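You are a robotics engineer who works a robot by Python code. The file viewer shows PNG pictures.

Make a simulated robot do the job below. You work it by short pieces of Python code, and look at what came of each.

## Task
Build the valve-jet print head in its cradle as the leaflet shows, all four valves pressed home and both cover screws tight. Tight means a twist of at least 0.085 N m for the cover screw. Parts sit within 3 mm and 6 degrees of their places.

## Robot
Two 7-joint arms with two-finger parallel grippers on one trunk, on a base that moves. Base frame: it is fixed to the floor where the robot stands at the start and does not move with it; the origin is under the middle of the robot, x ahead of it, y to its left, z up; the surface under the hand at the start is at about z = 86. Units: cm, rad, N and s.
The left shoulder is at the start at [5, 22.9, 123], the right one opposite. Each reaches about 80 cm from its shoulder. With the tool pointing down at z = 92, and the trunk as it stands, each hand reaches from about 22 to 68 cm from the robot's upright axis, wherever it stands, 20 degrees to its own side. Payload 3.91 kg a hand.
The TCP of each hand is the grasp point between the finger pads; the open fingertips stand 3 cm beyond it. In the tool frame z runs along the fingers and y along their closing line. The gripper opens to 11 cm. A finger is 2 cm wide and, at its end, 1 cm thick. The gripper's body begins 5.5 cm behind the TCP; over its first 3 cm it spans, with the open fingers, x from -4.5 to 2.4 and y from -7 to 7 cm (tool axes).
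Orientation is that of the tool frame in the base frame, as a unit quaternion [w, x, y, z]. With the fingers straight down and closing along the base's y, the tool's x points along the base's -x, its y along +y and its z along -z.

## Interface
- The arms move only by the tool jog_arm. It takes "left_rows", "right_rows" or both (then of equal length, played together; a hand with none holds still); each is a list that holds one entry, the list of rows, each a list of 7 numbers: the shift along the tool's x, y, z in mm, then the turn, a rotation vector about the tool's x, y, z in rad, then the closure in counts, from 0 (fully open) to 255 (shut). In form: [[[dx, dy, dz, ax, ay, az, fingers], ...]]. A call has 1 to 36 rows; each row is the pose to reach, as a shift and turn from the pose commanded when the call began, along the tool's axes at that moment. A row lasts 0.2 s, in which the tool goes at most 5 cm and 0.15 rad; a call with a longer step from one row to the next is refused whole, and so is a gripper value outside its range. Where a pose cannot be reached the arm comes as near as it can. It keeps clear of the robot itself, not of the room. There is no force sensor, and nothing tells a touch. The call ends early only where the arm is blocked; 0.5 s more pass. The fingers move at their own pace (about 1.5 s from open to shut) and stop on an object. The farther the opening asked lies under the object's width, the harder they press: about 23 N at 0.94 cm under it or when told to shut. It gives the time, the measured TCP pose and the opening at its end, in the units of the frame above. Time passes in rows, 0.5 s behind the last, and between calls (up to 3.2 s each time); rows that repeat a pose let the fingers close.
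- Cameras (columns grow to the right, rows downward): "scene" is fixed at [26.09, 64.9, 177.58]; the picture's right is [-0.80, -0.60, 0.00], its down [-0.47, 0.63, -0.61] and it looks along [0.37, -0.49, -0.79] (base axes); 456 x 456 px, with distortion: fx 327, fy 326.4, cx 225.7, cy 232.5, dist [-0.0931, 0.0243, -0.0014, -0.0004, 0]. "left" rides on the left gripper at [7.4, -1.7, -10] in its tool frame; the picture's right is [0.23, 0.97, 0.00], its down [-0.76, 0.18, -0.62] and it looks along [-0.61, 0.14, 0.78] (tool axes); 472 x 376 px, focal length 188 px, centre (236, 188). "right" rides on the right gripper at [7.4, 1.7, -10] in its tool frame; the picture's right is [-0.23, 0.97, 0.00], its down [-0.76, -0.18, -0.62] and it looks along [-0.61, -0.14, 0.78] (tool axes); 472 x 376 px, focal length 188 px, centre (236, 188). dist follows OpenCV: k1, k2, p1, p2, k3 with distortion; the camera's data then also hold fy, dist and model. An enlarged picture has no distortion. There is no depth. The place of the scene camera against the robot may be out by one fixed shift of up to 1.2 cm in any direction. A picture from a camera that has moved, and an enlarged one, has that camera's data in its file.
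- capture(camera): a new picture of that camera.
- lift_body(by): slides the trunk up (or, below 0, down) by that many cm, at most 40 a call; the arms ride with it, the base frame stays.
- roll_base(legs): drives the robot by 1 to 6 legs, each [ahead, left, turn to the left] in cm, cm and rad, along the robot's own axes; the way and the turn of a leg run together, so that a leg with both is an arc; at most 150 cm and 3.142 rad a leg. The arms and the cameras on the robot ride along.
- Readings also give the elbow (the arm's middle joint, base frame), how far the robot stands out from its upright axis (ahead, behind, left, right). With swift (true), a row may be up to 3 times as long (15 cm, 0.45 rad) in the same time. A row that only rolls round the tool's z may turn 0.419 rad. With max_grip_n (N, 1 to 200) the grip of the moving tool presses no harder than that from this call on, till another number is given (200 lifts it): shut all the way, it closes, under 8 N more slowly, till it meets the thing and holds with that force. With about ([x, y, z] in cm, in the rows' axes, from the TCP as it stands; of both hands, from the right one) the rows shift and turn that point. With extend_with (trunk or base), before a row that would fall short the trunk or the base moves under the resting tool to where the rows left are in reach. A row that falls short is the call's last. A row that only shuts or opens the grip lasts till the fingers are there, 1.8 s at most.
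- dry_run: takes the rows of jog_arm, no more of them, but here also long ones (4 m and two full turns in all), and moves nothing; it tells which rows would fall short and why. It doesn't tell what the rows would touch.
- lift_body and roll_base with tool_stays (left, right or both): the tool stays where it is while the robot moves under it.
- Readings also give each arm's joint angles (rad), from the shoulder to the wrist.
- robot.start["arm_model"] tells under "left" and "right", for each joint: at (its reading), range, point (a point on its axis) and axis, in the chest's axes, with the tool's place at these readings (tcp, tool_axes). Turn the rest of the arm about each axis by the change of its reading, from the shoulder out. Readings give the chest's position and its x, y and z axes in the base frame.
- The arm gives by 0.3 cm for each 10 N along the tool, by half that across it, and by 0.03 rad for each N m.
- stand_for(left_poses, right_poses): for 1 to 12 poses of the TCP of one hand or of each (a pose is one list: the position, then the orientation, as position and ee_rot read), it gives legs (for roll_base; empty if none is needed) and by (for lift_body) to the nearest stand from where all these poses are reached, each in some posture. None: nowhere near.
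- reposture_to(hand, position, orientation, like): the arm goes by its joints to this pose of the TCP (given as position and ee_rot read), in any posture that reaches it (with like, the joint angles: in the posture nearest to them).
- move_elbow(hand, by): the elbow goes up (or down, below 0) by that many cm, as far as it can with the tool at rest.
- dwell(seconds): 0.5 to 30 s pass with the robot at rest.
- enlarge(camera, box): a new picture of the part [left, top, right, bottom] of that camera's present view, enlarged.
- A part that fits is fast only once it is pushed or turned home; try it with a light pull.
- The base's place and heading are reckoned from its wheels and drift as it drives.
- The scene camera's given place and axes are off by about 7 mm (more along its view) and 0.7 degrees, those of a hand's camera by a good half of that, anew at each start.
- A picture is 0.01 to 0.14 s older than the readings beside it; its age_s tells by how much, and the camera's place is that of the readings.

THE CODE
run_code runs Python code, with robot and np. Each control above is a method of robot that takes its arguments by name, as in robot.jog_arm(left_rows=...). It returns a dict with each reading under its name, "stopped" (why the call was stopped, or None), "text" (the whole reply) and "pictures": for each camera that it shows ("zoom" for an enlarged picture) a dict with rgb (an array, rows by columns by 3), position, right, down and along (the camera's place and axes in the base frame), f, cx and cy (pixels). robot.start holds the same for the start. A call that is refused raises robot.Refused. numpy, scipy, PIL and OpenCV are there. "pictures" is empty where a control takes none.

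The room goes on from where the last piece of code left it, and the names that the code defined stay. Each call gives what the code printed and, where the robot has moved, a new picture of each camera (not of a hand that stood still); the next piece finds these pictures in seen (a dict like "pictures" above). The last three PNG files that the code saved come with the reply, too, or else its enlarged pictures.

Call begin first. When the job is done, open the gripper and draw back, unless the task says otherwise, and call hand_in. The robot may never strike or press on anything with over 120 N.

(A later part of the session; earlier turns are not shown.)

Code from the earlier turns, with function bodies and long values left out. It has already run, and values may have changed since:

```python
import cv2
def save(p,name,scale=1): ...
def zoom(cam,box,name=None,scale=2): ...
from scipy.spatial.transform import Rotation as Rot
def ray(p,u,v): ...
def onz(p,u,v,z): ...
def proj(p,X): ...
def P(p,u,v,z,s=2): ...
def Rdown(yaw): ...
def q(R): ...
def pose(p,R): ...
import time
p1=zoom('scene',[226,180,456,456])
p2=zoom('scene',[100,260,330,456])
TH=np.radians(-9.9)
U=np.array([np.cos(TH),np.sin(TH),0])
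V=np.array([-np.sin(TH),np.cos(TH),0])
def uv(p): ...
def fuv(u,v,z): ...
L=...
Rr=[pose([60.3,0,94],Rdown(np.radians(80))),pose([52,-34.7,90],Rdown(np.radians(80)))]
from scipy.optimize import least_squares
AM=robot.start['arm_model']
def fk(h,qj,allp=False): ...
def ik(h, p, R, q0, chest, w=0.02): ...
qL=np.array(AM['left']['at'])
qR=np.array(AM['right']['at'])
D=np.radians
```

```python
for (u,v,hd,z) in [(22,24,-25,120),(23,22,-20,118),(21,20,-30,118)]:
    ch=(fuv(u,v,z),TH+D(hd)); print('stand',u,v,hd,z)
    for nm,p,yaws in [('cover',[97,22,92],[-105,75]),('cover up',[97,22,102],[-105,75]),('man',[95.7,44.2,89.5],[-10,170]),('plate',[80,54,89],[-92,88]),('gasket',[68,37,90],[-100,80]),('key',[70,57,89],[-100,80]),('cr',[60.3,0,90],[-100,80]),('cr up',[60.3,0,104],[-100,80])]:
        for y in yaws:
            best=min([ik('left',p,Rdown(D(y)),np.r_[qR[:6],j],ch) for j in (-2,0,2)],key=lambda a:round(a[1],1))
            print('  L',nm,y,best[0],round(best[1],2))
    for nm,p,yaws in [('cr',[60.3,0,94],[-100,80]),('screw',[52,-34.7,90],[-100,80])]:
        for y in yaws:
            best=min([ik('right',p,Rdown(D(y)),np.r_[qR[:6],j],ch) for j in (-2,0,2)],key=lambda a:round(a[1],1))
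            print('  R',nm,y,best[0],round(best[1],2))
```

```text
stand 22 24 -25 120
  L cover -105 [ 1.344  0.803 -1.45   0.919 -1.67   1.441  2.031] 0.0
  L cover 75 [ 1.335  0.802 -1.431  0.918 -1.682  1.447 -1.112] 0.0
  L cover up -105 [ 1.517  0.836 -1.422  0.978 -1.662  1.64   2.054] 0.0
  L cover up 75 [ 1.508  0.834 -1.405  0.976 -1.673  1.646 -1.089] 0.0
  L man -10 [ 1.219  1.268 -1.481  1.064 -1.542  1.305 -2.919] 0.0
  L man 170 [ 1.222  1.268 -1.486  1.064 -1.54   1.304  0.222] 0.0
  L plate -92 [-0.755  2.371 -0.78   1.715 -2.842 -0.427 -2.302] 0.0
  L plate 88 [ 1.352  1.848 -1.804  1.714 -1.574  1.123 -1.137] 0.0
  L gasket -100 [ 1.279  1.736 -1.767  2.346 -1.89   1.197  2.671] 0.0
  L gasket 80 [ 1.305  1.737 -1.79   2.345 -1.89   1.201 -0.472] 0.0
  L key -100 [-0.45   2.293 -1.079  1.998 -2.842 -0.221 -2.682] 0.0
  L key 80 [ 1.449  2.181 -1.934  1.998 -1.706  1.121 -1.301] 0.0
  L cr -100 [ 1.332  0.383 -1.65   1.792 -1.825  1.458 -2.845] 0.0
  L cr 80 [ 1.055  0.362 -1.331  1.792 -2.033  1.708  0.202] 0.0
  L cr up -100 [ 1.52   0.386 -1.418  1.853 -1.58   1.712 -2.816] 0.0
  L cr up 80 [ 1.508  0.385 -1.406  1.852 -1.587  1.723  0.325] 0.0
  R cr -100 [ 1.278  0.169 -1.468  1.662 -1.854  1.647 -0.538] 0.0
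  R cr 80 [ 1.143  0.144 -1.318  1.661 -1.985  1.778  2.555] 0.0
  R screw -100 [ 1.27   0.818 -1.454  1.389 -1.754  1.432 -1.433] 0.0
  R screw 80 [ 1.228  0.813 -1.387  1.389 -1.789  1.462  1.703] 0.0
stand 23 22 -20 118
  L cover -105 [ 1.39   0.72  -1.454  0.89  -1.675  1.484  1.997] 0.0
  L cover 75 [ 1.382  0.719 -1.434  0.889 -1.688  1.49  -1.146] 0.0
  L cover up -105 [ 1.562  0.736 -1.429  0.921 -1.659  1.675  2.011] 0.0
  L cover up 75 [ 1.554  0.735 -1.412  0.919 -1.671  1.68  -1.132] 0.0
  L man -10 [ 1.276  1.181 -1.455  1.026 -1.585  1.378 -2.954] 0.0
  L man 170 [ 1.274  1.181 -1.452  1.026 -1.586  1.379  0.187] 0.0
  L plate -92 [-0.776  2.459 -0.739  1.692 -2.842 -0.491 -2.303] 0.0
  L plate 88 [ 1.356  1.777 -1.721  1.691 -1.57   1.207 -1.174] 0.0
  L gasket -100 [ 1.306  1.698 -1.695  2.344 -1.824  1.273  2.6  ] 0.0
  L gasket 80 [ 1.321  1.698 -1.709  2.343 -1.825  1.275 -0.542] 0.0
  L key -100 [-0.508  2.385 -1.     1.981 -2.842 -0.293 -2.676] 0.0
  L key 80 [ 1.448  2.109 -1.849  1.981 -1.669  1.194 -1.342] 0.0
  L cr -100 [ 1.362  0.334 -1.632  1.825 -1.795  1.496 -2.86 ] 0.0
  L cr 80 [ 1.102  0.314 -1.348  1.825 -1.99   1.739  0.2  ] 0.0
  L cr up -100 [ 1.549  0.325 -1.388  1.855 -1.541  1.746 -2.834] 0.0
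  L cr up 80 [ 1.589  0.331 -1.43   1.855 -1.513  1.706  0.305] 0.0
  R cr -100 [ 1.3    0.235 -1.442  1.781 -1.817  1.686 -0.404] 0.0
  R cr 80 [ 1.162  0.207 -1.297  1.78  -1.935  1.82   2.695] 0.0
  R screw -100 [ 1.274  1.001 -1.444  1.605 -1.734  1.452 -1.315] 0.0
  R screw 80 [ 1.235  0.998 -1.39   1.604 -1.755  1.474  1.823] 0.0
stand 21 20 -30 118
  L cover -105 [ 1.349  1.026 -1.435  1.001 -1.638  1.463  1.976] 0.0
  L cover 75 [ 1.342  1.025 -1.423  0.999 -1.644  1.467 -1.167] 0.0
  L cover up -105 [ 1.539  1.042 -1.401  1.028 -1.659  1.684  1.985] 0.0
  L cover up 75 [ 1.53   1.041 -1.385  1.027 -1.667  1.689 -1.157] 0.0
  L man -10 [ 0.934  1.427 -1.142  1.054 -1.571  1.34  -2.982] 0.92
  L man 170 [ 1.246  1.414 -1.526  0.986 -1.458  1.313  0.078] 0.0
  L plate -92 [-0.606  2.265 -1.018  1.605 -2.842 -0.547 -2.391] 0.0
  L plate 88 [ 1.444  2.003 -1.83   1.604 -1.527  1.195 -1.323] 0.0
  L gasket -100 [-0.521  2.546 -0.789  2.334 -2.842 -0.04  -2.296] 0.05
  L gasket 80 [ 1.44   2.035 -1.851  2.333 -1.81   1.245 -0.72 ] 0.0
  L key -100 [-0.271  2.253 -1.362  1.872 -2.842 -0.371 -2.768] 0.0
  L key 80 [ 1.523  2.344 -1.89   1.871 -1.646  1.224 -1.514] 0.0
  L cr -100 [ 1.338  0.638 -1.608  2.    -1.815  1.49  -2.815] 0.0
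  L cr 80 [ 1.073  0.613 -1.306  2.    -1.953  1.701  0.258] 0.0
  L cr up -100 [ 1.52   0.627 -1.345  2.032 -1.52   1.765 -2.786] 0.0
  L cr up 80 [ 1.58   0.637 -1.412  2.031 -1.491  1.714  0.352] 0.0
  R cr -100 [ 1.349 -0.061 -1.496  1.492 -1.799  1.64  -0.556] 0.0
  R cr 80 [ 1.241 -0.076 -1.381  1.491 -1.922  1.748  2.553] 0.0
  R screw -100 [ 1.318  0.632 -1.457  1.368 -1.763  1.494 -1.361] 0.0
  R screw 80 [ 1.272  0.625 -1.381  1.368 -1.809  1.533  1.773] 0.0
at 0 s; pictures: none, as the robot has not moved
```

```python
S=dict(robot.start)
G={'left':0,'right':0}
def upd(r):
    for k,v in r.items():
        if k not in('pictures',): S[k]=v
    if r.get('stopped'): print('STOPPED:',r['stopped'])
    return r
def cur(h):
    w,x,y,z=S[h+'_ee_rot']; return np.array(S[h+'_position'],float),Rot.from_quat([x,y,z,w])
def cnt(gap): return int(np.clip(round(255*(1-gap/11.0)),0,255))
def yawof(R):
    x=R.apply([1,0,0]); return np.degrees(np.arctan2(-x[1],-x[0]))
def show(h):
    p,R=cur(h); z=R.apply([0,0,1])
    print(h,'t',S['t'],'uvz',uv(p),'yawT %.2f'%(yawof(R)-np.degrees(TH)),'zdir',uv(z),'gap',S[h+'_finger_gap'],'q',np.array(S[h+'_joint angles']),'chest z',S['chest position'][2])
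def jog(h,rows,**kw):
    rows=[[float(a) for a in r[:6]]+[int(r[6])] for r in rows]
    r=upd(robot.jog_arm(**{h+'_rows':[rows]},**kw)); G[h]=rows[-1][6]; return r
def mkrows(dp,rv,g,step,astep,hold=1):
    n=int(max(1,np.ceil(np.linalg.norm(dp)/step*1.3),np.ceil(np.linalg.norm(rv)/astep*1.3)))
    n=min(n,36-hold)
    t=np.arange(1,n+1)/n; s=t-0.28*np.sin(2*np.pi*t)/(2*np.pi)
    rows=[list(dp*10*a)+list(rv*a)+[g] for a in s]
    return rows+[rows[-1]]*hold
def move(h,p=None,R=None,g=None,step=3.0,astep=0.13,hold=1,**kw):
    p0,R0=cur(h)
    p=p0 if p is None else np.array(p,float); R=R0 if R is None else R
    dp=R0.inv().apply(p-p0); rv=(R0.inv()*R).as_rotvec()
    return jog(h,mkrows(dp,rv,G[h] if g is None else g,step,astep,hold),**kw)
def rel(h,du=0,dv=0,dz=0,dyaw=0,g=None,step=1.0,astep=0.1,hold=1,**kw):
    p0,R0=cur(h)
    dp=R0.inv().apply(fuv(du,dv,dz)); rv=R0.inv().apply([0,0,D(dyaw)])
    return jog(h,mkrows(dp,rv,G[h] if g is None else g,step,astep,hold),**kw)
def grip(h,g,n=2,**kw):
    return jog(h,[[0,0,0,0,0,0,g]]*n,**kw)
def RT(yawT): return Rdown(D(yawT)+TH)
ch0=(np.array(S['chest position']),0.0)
tgt=[36,32,113]; Rt=Rdown(D(115))
qq,e=ik('left',tgt,Rt,np.r_[qR[:6],-0.5],ch0); print(qq,e)
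try:
    r=upd(robot.reposture_to(hand='left',position=tgt,orientation=q(Rt),like=[float(a) for a in qq])); print(r['text'])
except Exception as ex: print('ERR',ex)
```

```text
[ 1.593  1.298 -1.278  2.115 -1.399  1.835 -0.293] 1.453520992745322e-05
ERR it found no way there; nothing moved
at 0 s; pictures: scene
```

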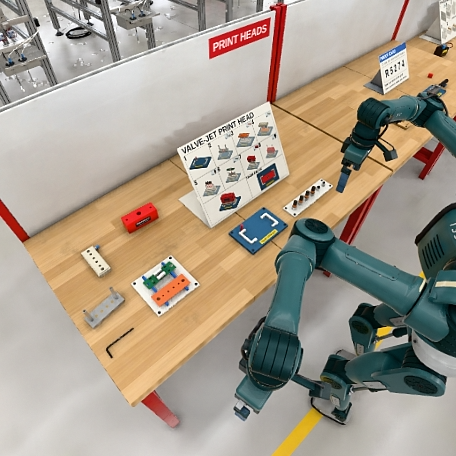

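```python
for s in np.linspace(0,1,9):
    x=qL*(1-s)+qq*s; a,b,pts=fk('left',x,True); print(s,x,a+ch0[0],b[:,2],'elbow',pts[3]+ch0[0])
```

```text
0.0 [ 1.519 -0.073  1.209  1.961  1.48   1.921  1.247] [ 29.11  49.77 113.58] [ 0.  0. -1.] elbow [ 36.17  22.48 122.11]
0.125 [1.528 0.099 0.898 1.98  1.12  1.91  1.054] [ 18.68   51.133 123.162] [-0.3    0.137 -0.944] elbow [ 35.841  27.478 122.95 ]
0.25 [1.537 0.27  0.587 1.999 0.761 1.9   0.862] [ 10.494  45.975 131.896] [-0.559  0.084 -0.825] elbow [ 34.739  32.206 123.691]
0.375 [1.546 0.441 0.277 2.019 0.401 1.889 0.669] [  7.258  36.441 137.75 ] [-0.683 -0.12  -0.72 ] elbow [ 32.952  36.606 124.27 ]
0.5 [ 1.556  0.613 -0.034  2.038  0.041  1.878  0.477] [  9.932  26.297 139.374] [-0.631 -0.359 -0.688] elbow [ 30.543  40.641 124.641]
0.625 [ 1.565  0.784 -0.345  2.057 -0.319  1.867  0.284] [ 17.227  19.423 136.534] [-0.44  -0.507 -0.742] elbow [ 27.552  44.28  124.779]
0.75 [ 1.574  0.955 -0.656  2.077 -0.679  1.857  0.092] [ 26.134  18.274 130.104] [-0.208 -0.483 -0.85 ] elbow [ 23.999  47.475 124.681]
0.875 [ 1.583  1.127 -0.967  2.096 -1.039  1.846 -0.101] [ 33.223  23.069 121.682] [-0.042 -0.291 -0.956] elbow [ 19.902  50.151 124.358]
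1.0 [ 1.593  1.298 -1.278  2.115 -1.399  1.835 -0.293] [ 36.  32. 113.] [-0.  0. -1.] elbow [ 15.293  52.201 123.839]
at 0 s; pictures: none, as the robot has not moved
```

```python
r=move('left',[34,73,110],Rdown(D(60))); show('left')
p,R=cur('left'); ch0=(np.array(S['chest position']),0.0)
qq,e=ik('left',p,R,np.r_[1.6,1.4,-1.3,0.6,-1.6,1.7,0],ch0); print(qq,e)
q0=np.array(S['left_joint angles'])
for s in np.linspace(0,1,5):
    x=q0*(1-s)+qq*s; a,b,pts=fk('left',x,True); print(s,x,a+ch0[0],b[:,2],'elbow',pts[3]+ch0[0])
try:
    r=upd(robot.reposture_to(hand='left',position=[float(a) for a in p],orientation=q(R),like=[float(a) for a in qq])); print(r['text'])
except Exception as ex: print('ERR',ex)
```

```text
left t 2.9 uvz [ 20.85   77.824 110.04 ] yawT 70.06 zdir [-0.001  0.002 -1.   ] gap 10.99 q [1.684 0.667 1.454 0.761 1.541 1.665 2.756] chest z 123.08
[ 1.643  1.405 -1.386  0.752 -1.754  1.753 -2.761] 9.584619445493434e-05
0.0 [1.684 0.667 1.454 0.761 1.541 1.665 2.756] [ 33.909  73.011 109.865] [-0.002  0.002 -1.   ] elbow [ 27.914  43.66  125.919]
0.25 [1.674 0.851 0.744 0.759 0.717 1.687 1.377] [  9.559  74.496 137.289] [-0.977  0.073 -0.203] elbow [ 24.11   47.137 126.53 ]
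0.5 [ 1.663  1.036  0.034  0.756 -0.106  1.709 -0.002] [ 22.674  56.419 157.855] [-0.38  -0.71   0.593] elbow [ 20.444  49.631 126.521]
0.75 [ 1.653  1.22  -0.676  0.754 -0.93   1.731 -1.381] [ 46.05   54.709 138.292] [ 0.608 -0.77  -0.195] elbow [ 16.6    51.611 125.608]
1.0 [ 1.643  1.405 -1.386  0.752 -1.754  1.753 -2.761] [ 33.92  73.08 110.04] [-0.001  0.002 -1.   ] elbow [ 11.969  53.171 123.962]
t: 11.4
left_position: [34.0, 73.21, 109.98]
left_ee_rot: [-0.002, -0.502, 0.865, 0.001]
left_finger_gap: 10.99
left_joint angles: [1.408, 1.391, -1.072, 0.747, -1.845, 1.78, -2.77]
left_elbow: [12.23, 53.0, 123.5]
right_position: [39.62, -12.96, 114.44]
right_ee_rot: [0.0, 0.002, 1.0, 0.001]
right_finger_gap: 11.0
right_joint angles: [1.607, 0.667, -1.288, 1.963, -1.424, 1.838, -1.817]
right_elbow: [30.32, -40.53, 125.32]
trunk travel left (down, up): [-45.0, 5.3]
robot x, y, heading: [-0.17, -0.23, -0.0]
stands out: [44.1, 29.5, 78.0, 47.1]
chest position: [0.1, -0.04, 123.67]
chest axes: [[1.0, 0.0, 0.0], [0.0, 1.0, 0.0], [0.0, 0.0, 1.0]]
at 11 s; pictures: scene, left
```

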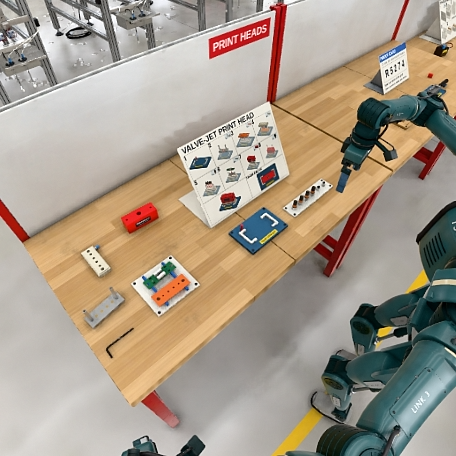

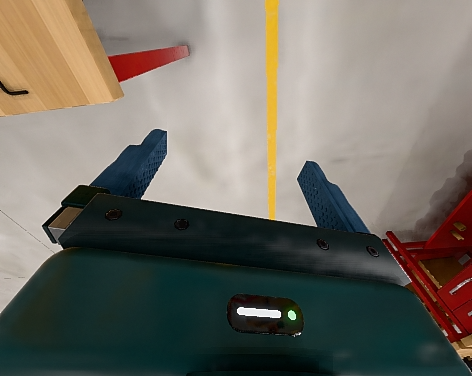

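```python
SC={}
SC['cradle']=zoom('scene',[222,194,298,270]); SC['rack']=zoom('scene',[272,160,348,236]); SC['plate']=zoom('scene',[68,270,144,346]); SC['tray']=zoom('scene',[127,247,203,323]); SC['man']=zoom('scene',[60,222,136,298]); SC['cover']=zoom('scene',[102,180,178,256]); SC['key']=zoom('scene',[82,305,158,381])
r=move('left',[36,34,111],Rdown(D(115))); show('left')
r=move('right',[38,-16,112],Rdown(D(-75))); show('right')
tp=fuv(17,24,0); x0,y0,h0=S['robot x, y, heading']
r=upd(robot.roll_base(legs=[[float(tp[0]-x0),float(tp[1]-y0),0.0],[0,0,float(TH+D(-25))]])); print(r['text'])
```

```text
left t 15.6 uvz [ 29.686  39.644 110.95 ] yawT 124.49 zdir [ 0.002  0.006 -1.   ] gap 10.99 q [ 1.225  1.339 -0.984  2.122 -1.511  1.824 -0.374] chest z 124.21
right t 18.8 uvz [ 40.278  -9.182 111.99 ] yawT -64.89 zdir [ 0.002 -0.001 -1.   ] gap 11.0 q [ 1.641  0.808 -1.421  2.082 -1.431  1.723 -0.548] chest z 124.24
t: 22.7
left_position: [69.74, 27.08, 111.02]
left_ee_rot: [0.003, -0.64, 0.769, 0.0]
left_finger_gap: 10.99
left_joint angles: [1.225, 1.337, -0.984, 2.121, -1.511, 1.826, -0.365]
left_elbow: [62.49, 55.2, 122.32]
right_position: [42.27, -14.94, 111.98]
right_ee_rot: [0.001, 0.82, 0.572, 0.0]
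right_finger_gap: 11.0
right_joint angles: [1.641, 0.808, -1.419, 2.082, -1.431, 1.721, -0.55]
right_elbow: [17.93, -31.8, 126.29]
trunk travel left (down, up): [-46.3, 4.0]
robot x, y, heading: [20.63, 20.34, -0.627]
stands out: [45.0, 29.5, 59.4, 50.2]
chest position: [20.76, 20.18, 124.27]
chest axes: [[0.8139, -0.581, 0.0], [0.581, 0.8139, 0.0001], [-0.0001, -0.0001, 1.0]]
at 23 s; pictures: scene, right, left, 044_zoom.png, 045_zoom.png, 046_zoom.png
```

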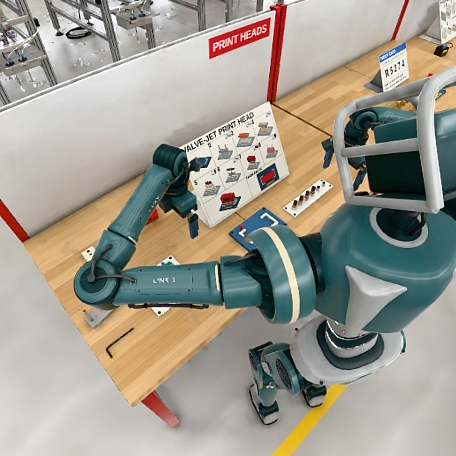

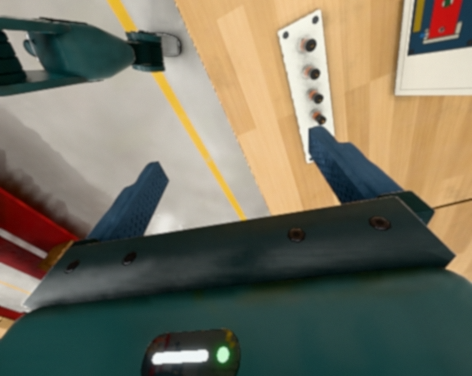

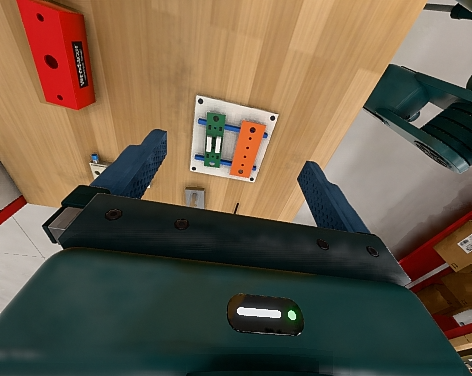

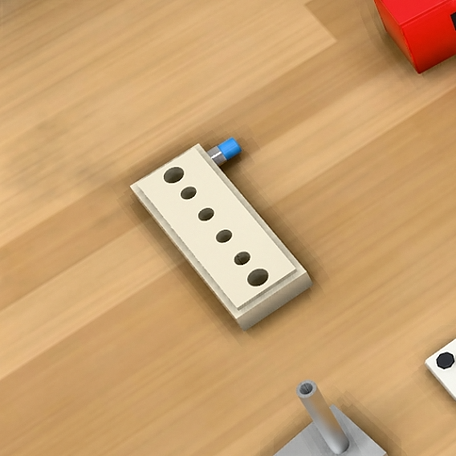

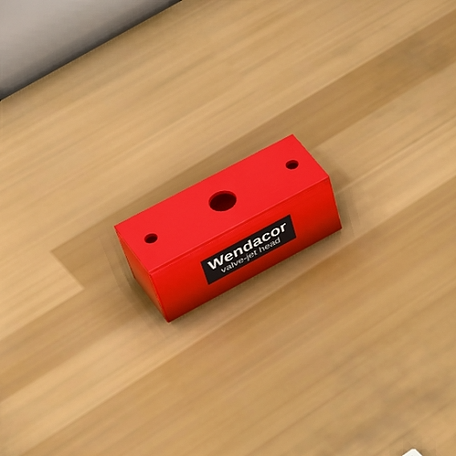

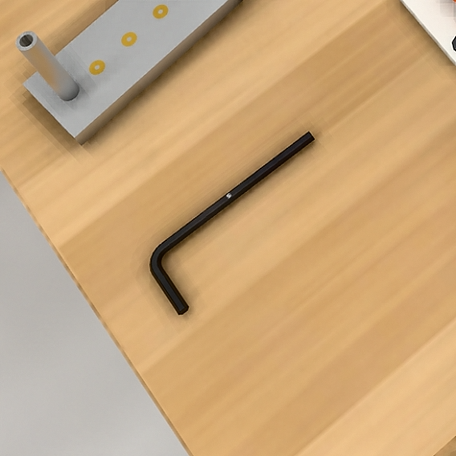

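```python
r=upd(robot.roll_base(legs=[[4.3,2.1,0.0]])); 
r=upd(robot.lift_body(by=-4)); print(r['text'])
print(uv(np.r_[S['robot x, y, heading'][:2],0]))
r=move('right',fuv(48,-22,108),RT(-90)); show('right')
r=move('left',fuv(59.4,10.3,102),RT(90)); show('left')
```

```text
STOPPED: stopped in leg 1: the robot was blocked (the scanner: something stands in the base's way); the commanded pose is now the measured one
t: 27.1
left_position: [73.65, 26.51, 107.02]
left_ee_rot: [0.003, -0.64, 0.769, -0.002]
left_finger_gap: 10.99
left_joint angles: [1.218, 1.339, -0.977, 2.122, -1.513, 1.824, -0.365]
left_elbow: [66.35, 54.97, 118.43]
right_position: [46.21, -15.49, 108.02]
right_ee_rot: [0.001, 0.82, 0.572, 0.0]
right_finger_gap: 11.0
right_joint angles: [1.637, 0.808, -1.417, 2.082, -1.433, 1.724, -0.55]
right_elbow: [21.75, -32.51, 122.19]
trunk travel left (down, up): [-42.3, 8.0]
robot x, y, heading: [24.88, 19.44, -0.62]
stands out: [45.0, 29.5, 59.4, 50.2]
chest position: [24.69, 19.59, 120.44]
chest axes: [[0.8139, -0.581, 0.0001], [0.581, 0.8139, 0.0], [-0.0001, 0.0001, 1.0]]
[21.167 23.428  0.   ]
right t 29.0 uvz [ 48.042 -21.906 108.08 ] yawT -90.24 zdir [ 0.    -0.003 -1.   ] gap 11.0 q [ 1.593  1.054 -1.388  1.841 -1.508  1.763 -1.223] chest z 120.44
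left t 32.3 uvz [ 59.468  10.399 102.16 ] yawT 89.92 zdir [ 0.001  0.002 -1.   ] gap 10.99 q [ 1.421  0.417 -1.375  1.852 -1.667  1.737  0.29 ] chest z 120.41
at 32 s; pictures: scene, right, left
```

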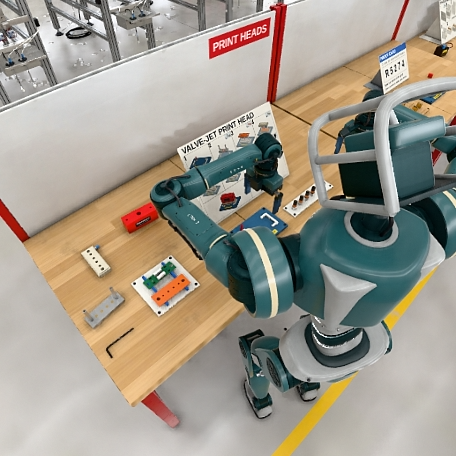

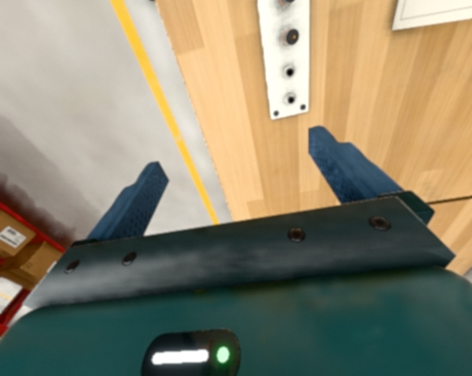

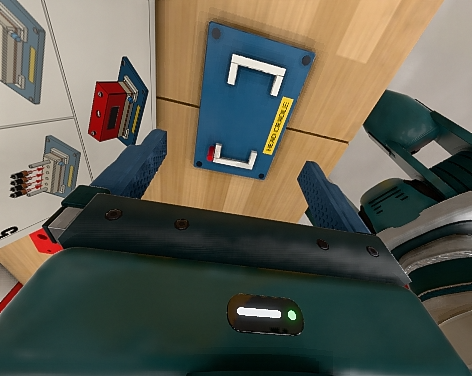

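```python
CAL={'left':np.zeros(6),'right':np.zeros(6),'scene':np.zeros(6)}
MUV=np.array([U,V,[0,0,1]])
def campose(p,cam,cal=None):
    # returns position (uvz) and rotation (cam->uvz)
    cal=CAL[cam] if cal is None else cal
    Rc=Rot.from_matrix(MUV@np.array([p['right'],p['down'],p['along']]).T).as_matrix()
    o=MUV@np.array(p['position'])
    return o+Rc@cal[:3],Rc@Rot.from_rotvec(cal[3:]).as_matrix()
def pj(p,cam,X,cal=None):
    o,Rc=campose(p,cam,cal); Y=(np.atleast_2d(X)-o)@Rc
    return np.stack([p['cx']+p['f']*Y[:,0]/Y[:,2],p['cy']+p['f']*Y[:,1]/Y[:,2]],-1)
def rayu(p,cam,a,b,cal=None):
    o,Rc=campose(p,cam,cal); d=Rc@np.array([(a-p['cx'])/p['f'],(b-p['cy'])/p['f'],1]); return o,d/np.linalg.norm(d)
def bp(p,cam,a,b,z):
    o,d=rayu(p,cam,a,b); return o+d*(z-o[2])/d[2]
def cap(cam): return robot.capture(camera=cam)['pictures'][cam]
p=cap('left'); print({k:v for k,v in p.items() if k!='rgb'})
t0=time.time()
z1=zoom('left',[180,10,330,190],'a.png',2); print(z1['rgb'].shape,{k:v for k,v in z1.items() if k!='rgb'},time.time()-t0)
z2=zoom('left',[200,10,279,73],'b.png',2); print(z2['rgb'].shape,{k:v for k,v in z2.items() if k!='rgb'})
for a,b in [(216,33),(306,60),(261,176),(198,163)]: print(bp(p,'left',a,b,87))
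```

```text
{'position': array([ 60.97,  -7.55, 112.03]), 'right': array([-0.998, -0.057,  0.001]), 'down': array([-0.044,  0.781,  0.624]), 'along': array([-0.036,  0.623, -0.782]), 'f': 188.0, 'cx': 236.0, 'cy': 188.0, 'age_s': 0.022}
(376, 472, 3) {'position': array([ 60.97,  -7.55, 112.03]), 'right': array([-0.998, -0.057,  0.001]), 'down': array([-0.044,  0.781,  0.624]), 'along': array([-0.036,  0.623, -0.782]), 'f': 392.6, 'cx': 196.3, 'cy': 371.8, 'age_s': 0.022} 0.6712017059326172
(376, 472, 3) {'position': array([ 60.97,  -7.55, 112.03]), 'right': array([-0.998, -0.057,  0.001]), 'down': array([-0.044,  0.781,  0.624]), 'along': array([-0.036,  0.623, -0.782]), 'f': 1121.8, 'cx': 215.1, 'cy': 1062.3, 'age_s': 0.022}
[63.44   3.112 87.   ]
[53.392  3.129 87.   ]
[53.429 19.14  87.   ]
[63.626 19.014 87.   ]
at 32 s; pictures: a.png, b.png
```

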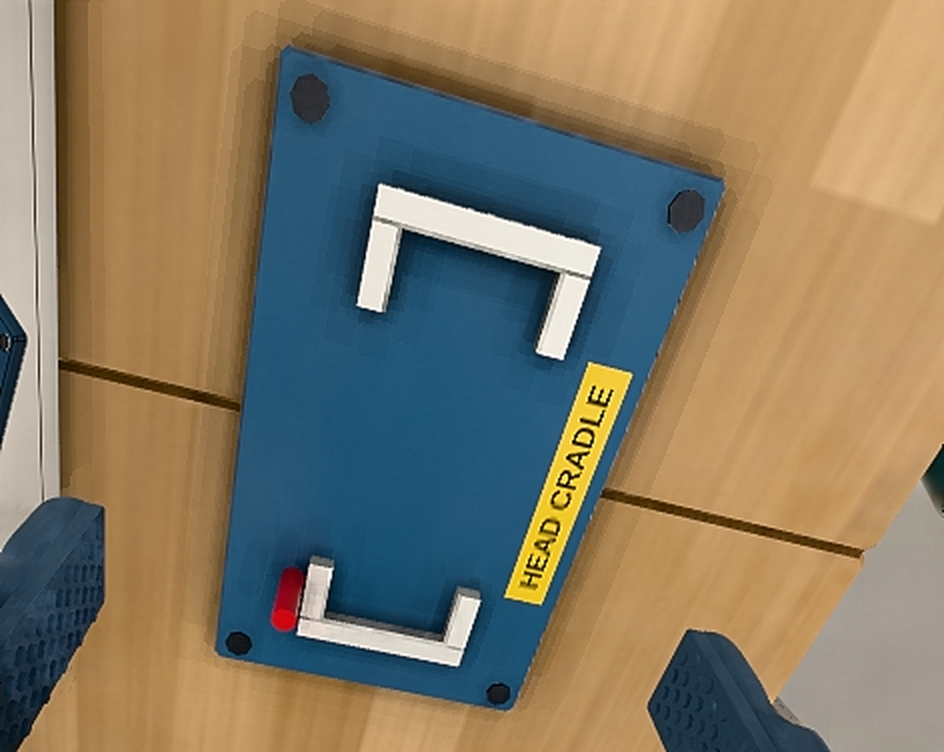

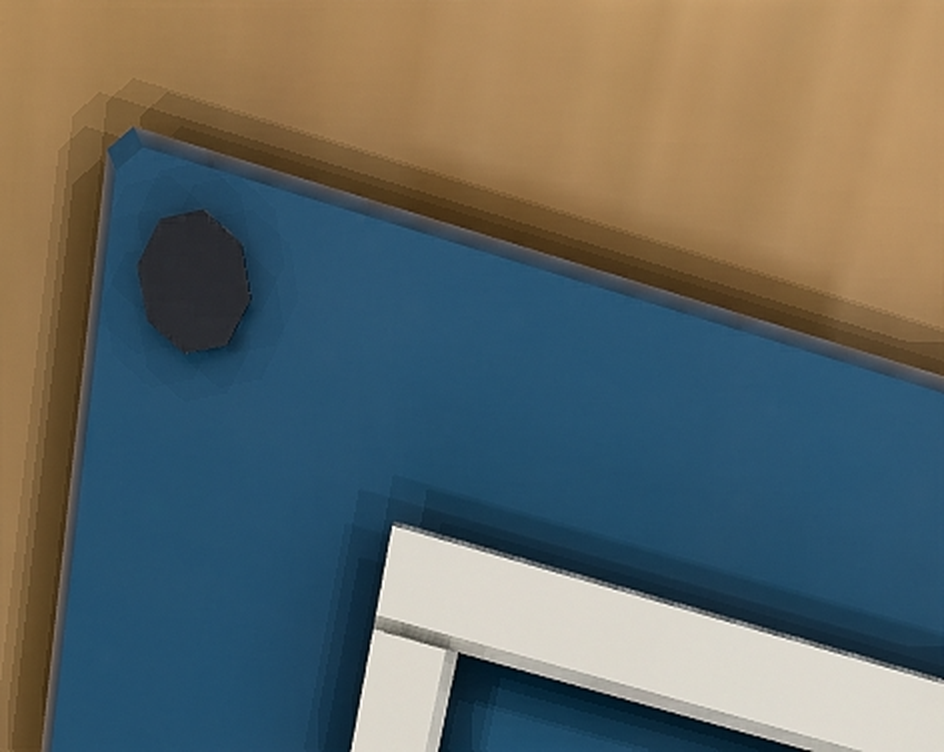

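```python
BOLT=np.array([[63.44,3.11,87],[53.39,3.13,87],[53.43,19.14,87],[63.6,19.05,87.]])
def zoomat(cam,p,X,w=79):
    c=pj(p,cam,X)[0]; h=w*376/472
    l=int(round(np.clip(c[0]-w/2,0,472-w))); t=int(round(np.clip(c[1]-h/2,0,376-h-.5)))
    return zoom(cam,[l,t,l+w,t+round(h)])
def ortho(p,cam,c,half,z,res=0.01):
    # image with right=-v, up=+u
    hu,hv=(half,half) if np.isscalar(half) else half
    nu,nv=int(2*hu/res),int(2*hv/res)
    uu=c[0]+hu-(np.arange(nu)+.5)*res; vv=c[1]+hv-(np.arange(nv)+.5)*res
    VV,UU=np.meshgrid(vv,uu); X=np.stack([UU,VV,np.full_like(UU,z)],-1).reshape(-1,3)
    px=(pj(p,cam,X)-.5).reshape(nu,nv,2).astype(np.float32)
    im=cv2.remap(p['rgb'].astype(np.uint8),px[...,0],px[...,1],cv2.INTER_CUBIC,borderValue=(255,0,255))
    return im,UU,VV
def findbolt(cam,p,X):
    c=pj(p,cam,X)[0]
    if not(12<c[0]<460 and 12<c[1]<200): return None
    zp=zoomat(cam,p,X)
    im,UU,VV=ortho(zp,cam,X,1.3,X[2],0.01); f=cv2.GaussianBlur(im,(0,0),1.5).astype(float)
    m=((f[...,2]-f[...,0])<0.30*f[...,2])&(f.max(-1)<110)&(f[...,2]>=f[...,0]-12)
    m=cv2.morphologyEx(m.astype(np.uint8),cv2.MORPH_OPEN,np.ones((15,15),np.uint8))
    n,lab,st,ce=cv2.connectedComponentsWithStats(m)
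    best=None
    for i in range(1,n):
        a=st[i,4]*1e-4
        if 0.4<a<0.85 and 0.7<st[i,2]/st[i,3]<1.4 and st[i,4]>0.68*st[i,2]*st[i,3]:
            best=np.array([UU[lab==i].mean(),VV[lab==i].mean(),X[2]]),a
    if best is None: return None
    return pj(p,cam,best[0])[0],best[0],best[1]
OBS={'left':[],'right':[]}
def observe(cam,verbose=True):
    p=cap(cam); o={}
    for i,X in enumerate(BOLT):
        f=findbolt(cam,p,X)
        if f is not None: o[i]=f[0]
        if verbose: print('   ',i,None if f is None else (f[1][:2],round(f[2],2)),end='')
    if verbose: print()
    rec=({k:v for k,v in p.items() if k!='rgb'},o); OBS[cam].append(rec); return rec
def RTt(yawT,tu=0,tv=0):
    # tool z leans toward +u by tu deg, toward +v by tv deg
    return Rot.from_rotvec(-V*D(tu)+U*D(tv))*RT(yawT)
observe('left')
for (u,v,z,y,tu,tv) in [(58.5,14,97,90,0,0),(58.5,13,107,90,0,0),(57,13,103,45,0,0),(60,11,103,0,0,0),(58,12,104,90,12,-12),(54,14,103,135,0,0),(55,11,104,180,0,0),(56,8,105,215,0,0)]:
    move('left',fuv(u,v,z),RTt(y,tu,tv),hold=2); show('left'); observe('left')
```

```text
0 (array([63.409,  3.158]), np.float64(0.64))    1 (array([53.321,  3.177]), np.float64(0.65))    2 (array([53.357, 19.189]), np.float64(0.54))    3 (array([63.438, 19.192]), np.float64(0.55))
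left t 33.5 uvz [58.494 13.944 97.02 ] yawT 89.92 zdir [ 0.  0. -1.] gap 10.99 q [ 1.318  0.529 -1.438  1.984 -1.768  1.658  0.309] chest z 120.41
    0 None    1 None    2 (array([53.201, 19.222]), np.float64(0.48))    3 (array([63.315, 19.227]), np.float64(0.6))
left t 35.1 uvz [ 58.354  12.885 106.79 ] yawT 89.92 zdir [ 0.  0. -1.] gap 10.99 q [ 1.541  0.487 -1.379  1.951 -1.529  1.745  0.34 ] chest z 121.0
    0 None    1 (array([53.261,  3.146]), np.float64(0.66))    2 (array([53.311, 19.252]), np.float64(0.58))    3 (array([63.456, 19.251]), np.float64(0.6))
left t 37.2 uvz [ 57.196  12.946 102.97 ] yawT 45.43 zdir [ 0.001 -0.002 -1.   ] gap 10.99 q [ 1.47   0.487 -1.428  1.998 -1.611  1.695 -0.401] chest z 121.0
    0 (array([63.296,  3.23 ]), np.float64(0.64))    1 None    2 (array([53.208, 19.364]), np.float64(0.63))    3 (array([63.339, 19.329]), np.float64(0.61))
left t 39.3 uvz [ 59.923  11.108 103.07 ] yawT -0.43 zdir [-0.004  0.002 -1.   ] gap 10.99 q [ 1.484  0.449 -1.436  1.857 -1.613  1.688 -1.3  ] chest z 121.0
    0 (array([63.337,  3.397]), np.float64(0.63))    1 (array([53.186,  3.403]), np.float64(0.67))    2 (array([53.211, 19.516]), np.float64(0.66))    3 (array([63.342, 19.496]), np.float64(0.59))
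left t 43.2 uvz [ 57.935  11.969 104.05 ] yawT 89.11 zdir [ 0.207 -0.206 -0.956] gap 10.99 q [ 1.412  0.534 -1.372  2.162 -1.902  1.651  0.456] chest z 121.09
    0 (array([63.494,  2.998]), np.float64(0.68))    1 (array([53.327,  3.014]), np.float64(0.68))    2 (array([53.349, 19.124]), np.float64(0.57))    3 (array([63.501, 19.13 ]), np.float64(0.6))
left t 45.5 uvz [ 54.046  13.95  103.   ] yawT 135.13 zdir [ 0.002 -0.001 -1.   ] gap 10.99 q [ 1.391  0.471 -1.367  2.103 -1.648  1.758  1.272] chest z 121.32
    0 None    1 (array([53.333,  3.141]), np.float64(0.65))    2 (array([53.347, 19.182]), np.float64(0.61))    3 (array([63.462, 19.19 ]), np.float64(0.65))
left t 47.6 uvz [ 54.951  10.92  104.09 ] yawT 179.57 zdir [-0.     0.004 -1.   ] gap 10.99 q [ 1.475  0.393 -1.407  1.976 -1.599  1.726  2.012] chest z 121.08
    0 (array([63.362,  3.203]), np.float64(0.68))    1 (array([53.268,  3.23 ]), np.float64(0.61))    2 (array([53.276, 19.274]), np.float64(0.61))    3 None
left t 49.5 uvz [ 56.061   8.109 104.9  ] yawT -144.81 zdir [-0.003 -0.003 -1.   ] gap 10.99 q [ 1.491  0.321 -1.391  1.854 -1.602  1.735  2.585] chest z 121.08
    0 (array([63.534,  3.167]), np.float64(0.69))    1 (array([53.354,  3.161]), np.float64(0.65))    2 (array([53.351, 19.345]), np.float64(0.65))    3 None
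at 50 s; pictures: scene, left, 102_zoom.png, 103_zoom.png, 104_zoom.png
```

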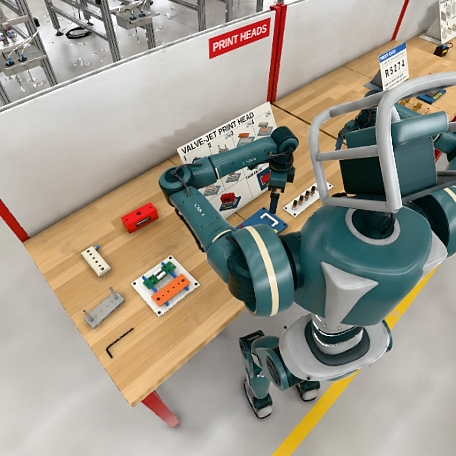

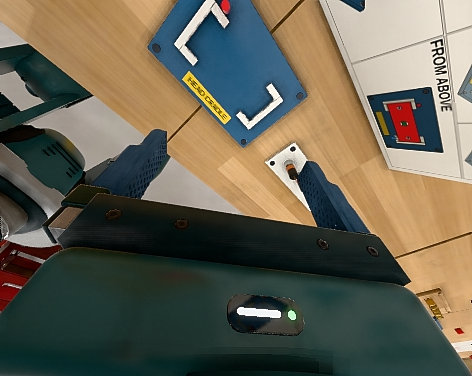

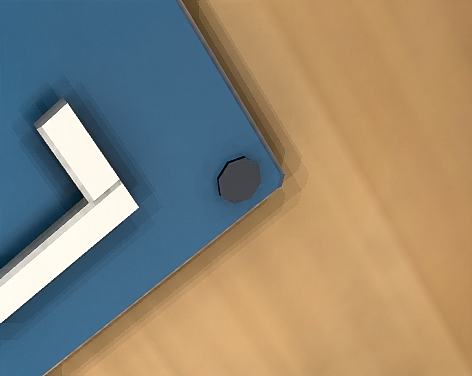

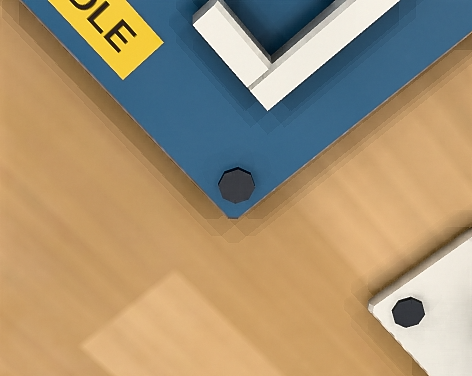

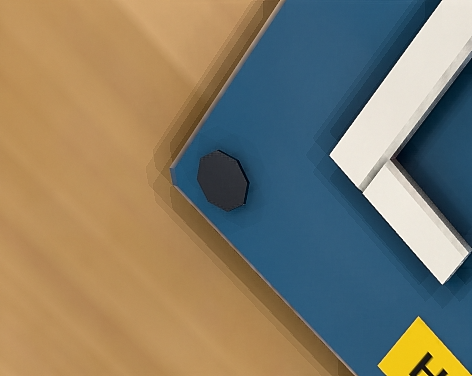

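```python
SG=np.array([[1,-1],[-1,-1],[-1,1],[1,1]])
def bolts(c):
    a=c[3]; R2=np.array([[np.cos(a),-np.sin(a)],[np.sin(a),np.cos(a)]])
    return np.c_[(SG*np.array([c[4],c[5]])/2)@R2.T+c[:2],np.full(4,c[2])]
MOUNT={'left':np.array([7.4,-1.7,-10]),'right':np.array([7.4,1.7,-10])}
CAX={'left':np.array([[.23,.97,0],[-.76,.18,-.62],[-.61,.14,.78]]),'right':np.array([[-.23,.97,0],[-.76,-.18,-.62],[-.61,-.14,.78]])}
def pjn(p,cam,X,cal,nz):
    # nz: tool pose noise (shift, rot about TCP) in uvz
    o0,R0=campose(p,cam,np.zeros(6)); tcp=o0-R0@(CAX[cam]@MOUNT[cam])
    o,Rc=campose(p,cam,cal); Rn=Rot.from_rotvec(nz[3:]).as_matrix()
    o=tcp+nz[:3]+Rn@(o-tcp); Rc=Rn@Rc; Y=(np.atleast_2d(X)-o)@Rc
    return np.stack([p['cx']+p['f']*Y[:,0]/Y[:,2],p['cy']+p['f']*Y[:,1]/Y[:,2]],-1)
def solvecal(cams,sp=0.04,sr=0.002,size=None):
    recs=[(c,p,o) for c in cams for p,o in OBS[c] if len(o)>=2]; nc=len(cams)
    def f(x):
        c=x[:6]; B=bolts(c); res=[]
        for j,cm in enumerate(cams): cal=x[6+6*j:12+6*j]; res+=list(cal[:3]/0.3)+list(cal[3:]/0.006)
        if size is not None: res+=list((c[4:6]-size)/0.002)
        for k,(cm,p,o) in enumerate(recs):
            j=cams.index(cm); nz=x[6+6*nc+6*k:12+6*nc+6*k]; ids=list(o)
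            res+=list(((pjn(p,cm,B[ids],x[6+6*j:12+6*j],nz)-np.array([o[i] for i in ids]))/0.12).ravel())+list(nz[:3]/sp)+list(nz[3:]/sr)
        return np.array(res)
    x0=np.r_[58.4,11.2,87,0,10.1,16.1,np.zeros(6*nc+6*len(recs))]
    s=least_squares(f,x0,x_scale='jac'); sd=np.sqrt(np.diag(np.linalg.inv(s.jac.T@s.jac)))
    print('cradle',s.x[:6],'sd',sd[:6],'chi2',2*s.cost,'dof',len(s.fun)-len(s.x))
    for j,cm in enumerate(cams): print(cm,s.x[6+6*j:9+6*j],s.x[9+6*j:12+6*j]*1000,'sd',sd[6+6*j:9+6*j],sd[9+6*j:12+6*j]*1000)
    N=s.x[6+6*nc:].reshape(-1,6); print(np.c_[N[:,:3],N[:,3:]*1000])
    return s.x
x=solvecal(['left'])
```

```text
cradle [58.371 11.294 87.245 -0.    10.25  16.276] sd [0.022 0.022 0.207 0.004 0.063 0.097] chi2 36.419040674706665 dof 52
left [-0.198  0.289 -0.446] [-1.909  3.697  0.981] sd [0.065 0.11  0.138] [1.724 3.15  3.753]
[[-0.033 -0.023  0.065 -0.263  1.379  0.115]
 [ 0.027  0.011 -0.017  0.023 -0.818 -0.458]
 [-0.024  0.011 -0.009  0.537  1.143  0.528]
 [-0.01  -0.005 -0.008 -0.554  0.123  1.728]
 [ 0.012 -0.052 -0.019 -2.12  -0.583 -0.404]
 [-0.011  0.028 -0.028  1.31   0.464 -0.18 ]
 [-0.03   0.027  0.051  0.872  0.991 -0.494]
 [ 0.065 -0.002  0.05  -0.521 -2.817  0.438]
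 [ 0.004  0.007 -0.083  0.05  -0.242 -0.863]]
at 50 s; pictures: none, as the robot has not moved
```

```python
for (u,v,z,y,tu,tv) in [(57,12,104,160,15,0),(58.4,11,100,90,0,0),(58.4,19,105,90,0,-30),(58.4,5,100,90,0,18),(52,12,102,90,18,0),(58,11,102,20,-12,0),(58.4,8,95,90,0,0),(58.4,11,112,90,0,0)]:
    move('left',fuv(u,v,z),RTt(y,tu,tv),hold=2); observe('left')
move('left',fuv(62,48,106),RT(90)); show('left')
for (u,v,z,y,tu,tv) in [(58.4,11,103,-90,0,0),(58.4,13,97,-90,0,0),(58.4,4,105,-90,0,28),(58.4,16,101,-90,0,-18),(57,11,103,-45,0,0),(59,11,103,0,0,0),(53,11,103,-90,18,0),(55,9,103,-135,0,0),(55,11,104,-180,0,0),(56,13,104,-215,0,0),(58.4,11,110,-120,0,0)]:
    move('right',fuv(u,v,z),RTt(y,tu,tv),hold=2); observe('right')
show('right')
x=solvecal(['left','right'])
```

```text
0 (array([63.626,  3.176]), np.float64(0.69))    1 (array([53.467,  3.178]), np.float64(0.65))    2 (array([53.458, 19.322]), np.float64(0.6))    3 (array([63.628, 19.327]), np.float64(0.65))
    0 (array([63.396,  3.094]), np.float64(0.66))    1 (array([53.246,  3.124]), np.float64(0.66))    2 (array([53.293, 19.23 ]), np.float64(0.52))    3 (array([63.441, 19.226]), np.float64(0.56))
    0 (array([63.284,  3.005]), np.float64(0.68))    1 (array([53.139,  3.003]), np.float64(0.68))    2 (array([53.15 , 19.117]), np.float64(0.58))    3 (array([63.279, 19.121]), np.float64(0.59))
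    0 (array([63.25 ,  3.346]), np.float64(0.6))    1 (array([53.147,  3.33 ]), np.float64(0.63))    2 (array([53.167, 19.333]), np.float64(0.54))    3 (array([63.268, 19.392]), np.float64(0.54))
    0 None    1 (array([53.265,  3.104]), np.float64(0.66))    2 (array([53.29 , 19.214]), np.float64(0.5))    3 (array([63.439, 19.212]), np.float64(0.58))
    0 None    1 (array([53.089,  3.308]), np.float64(0.66))    2 (array([53.119, 19.342]), np.float64(0.62))    3 (array([63.21 , 19.328]), np.float64(0.57))
    0 (array([63.353,  3.13 ]), np.float64(0.64))    1 (array([53.267,  3.123]), np.float64(0.63))    2 None    3 None
    0 (array([63.398,  3.205]), np.float64(0.64))    1 (array([53.264,  3.212]), np.float64(0.65))    2 (array([53.279, 19.301]), np.float64(0.58))    3 (array([63.415, 19.311]), np.float64(0.59))
left t 73.2 uvz [ 62.174  47.822 105.65 ] yawT 90.17 zdir [-0.002 -0.006 -1.   ] gap 10.99 q [ 1.634  1.791 -1.482  2.335 -1.473  1.686 -0.572] chest z 121.12
    0 (array([63.226,  3.401]), np.float64(0.65))    1 (array([52.75 ,  3.426]), np.float64(0.61))    2 (array([52.796, 20.042]), np.float64(0.67))    3 (array([63.257, 19.986]), np.float64(0.65))
    0 (array([63.408,  3.159]), np.float64(0.65))    1 (array([52.803,  3.191]), np.float64(0.55))    2 (array([52.874, 20.023]), np.float64(0.69))    3 (array([63.467, 19.961]), np.float64(0.68))
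    0 (array([63.274,  3.519]), np.float64(0.59))    1 (array([52.736,  3.573]), np.float64(0.67))    2 None    3 None
    0 (array([63.309,  3.32 ]), np.float64(0.65))    1 (array([52.857,  3.335]), np.float64(0.67))    2 (array([52.919, 19.937]), np.float64(0.7))    3 (array([63.346, 19.905]), np.float64(0.69))
    0 (array([63.104,  3.179]), np.float64(0.62))    1 (array([52.633,  3.231]), np.float64(0.63))    2 (array([52.694, 19.848]), np.float64(0.71))    3 (array([63.157, 19.81 ]), np.float64(0.66))
    0 (array([63.091,  2.74 ]), np.float64(0.64))    1 (array([52.596,  2.803]), np.float64(0.65))    2 (array([52.671, 19.457]), np.float64(0.72))    3 (array([63.171, 19.413]), np.float64(0.67))
    0 (array([63.334,  3.428]), np.float64(0.63))    1 (array([52.886,  3.46 ]), np.float64(0.67))    2 (array([52.94 , 20.031]), np.float64(0.71))    3 (array([63.376, 19.981]), np.float64(0.64))
    0 (array([63.725,  3.502]), np.float64(0.7))    1 (array([53.231,  3.517]), np.float64(0.62))    2 (array([53.258, 20.113]), np.float64(0.57))    3 None
    0 None    1 (array([53.439,  3.214]), np.float64(0.64))    2 (array([53.494, 19.895]), np.float64(0.66))    3 (array([63.998, 19.852]), np.float64(0.73))
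    0 None    1 (array([53.484,  2.926]), np.float64(0.66))    2 (array([53.502, 19.555]), np.float64(0.68))    3 (array([63.968, 19.527]), np.float64(0.71))
    0 (array([63.552,  3.505]), np.float64(0.65))    1 (array([53.128,  3.548]), np.float64(0.56))    2 (array([53.199, 20.075]), np.float64(0.6))    3 (array([63.622, 20.003]), np.float64(0.61))
right t 100.6 uvz [ 58.506  11.023 110.1  ] yawT -120.30 zdir [-0.002 -0.001 -1.   ] gap 11.0 q [ 1.674  0.119 -1.429  1.623 -1.457  1.719  0.033] chest z 121.06
cradle [58.319 11.311 87.369 -0.001 10.203 16.196] sd [0.013 0.013 0.051 0.003 0.024 0.037] chi2 135.6466073176544 dof 186
left [-0.148  0.329 -0.42 ] [-1.629  2.478  1.806] sd [0.043 0.047 0.067] [1.151 1.942 2.135]
right [0.26  0.24  0.585] [ 1.385  2.061 -1.043] sd [0.045 0.05  0.064] [1.229 2.078 2.111]
[[-0.052 -0.006  0.064  0.134  2.114  0.506]
 [ 0.011  0.016 -0.002  0.366 -0.382 -0.119]
 [-0.037  0.017 -0.024  0.783  1.705  0.789]
 [-0.025 -0.009 -0.013 -0.683  0.652  2.077]
 [-0.027 -0.058 -0.025 -2.323  0.591 -0.048]
 [-0.022  0.031 -0.029  1.314  0.923  0.093]
 [-0.038  0.043  0.048  1.57   1.252 -0.285]
 [ 0.046  0.023  0.045  0.601 -1.844  0.615]
 [-0.028  0.033 -0.094  1.297  1.227 -0.673]
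 [-0.021 -0.002 -0.045  0.053  0.907 -0.553]
 [-0.058  0.051 -0.058  0.504  1.609  1.282]
 [ 0.037 -0.015  0.047 -1.602 -1.847  0.361]
 [ 0.059 -0.07   0.021 -0.292 -0.246 -1.704]
 [ 0.028  0.048 -0.035  1.328 -0.683 -0.12 ]
 [-0.038 -0.019  0.063  0.149  1.276  0.749]
 [-0.039  0.016  0.018  0.086  1.058 -1.183]
 [-0.011 -0.02   0.022 -1.115  0.741 -0.436]
 [ 0.052  0.008  0.043 -0.348 -2.252 -0.053]
 [-0.052 -0.011 -0.045 -0.38   0.864  0.945]
 [ 0.024 -0.028 -0.006 -1.236 -1.073  1.084]
 [-0.003 -0.007  0.014  0.405  0.072 -0.636]
 [ 0.015 -0.051  0.018 -1.837 -0.412  0.253]
 [ 0.031 -0.004 -0.032 -0.5   -0.798  1.25 ]
 [ 0.043  0.003  0.023  0.179 -1.641  0.016]
 [ 0.023 -0.002  0.024  0.259 -0.797 -2.451]
 [ 0.042  0.001 -0.067  0.001 -1.498 -0.057]
 [ 0.058  0.    -0.002 -0.002 -2.445 -1.717]
 [-0.019  0.012  0.028  0.151  0.64   1.125]]
at 101 s; pictures: scene, right, left, 212_zoom.png, 213_zoom.png, 214_zoom.png
```

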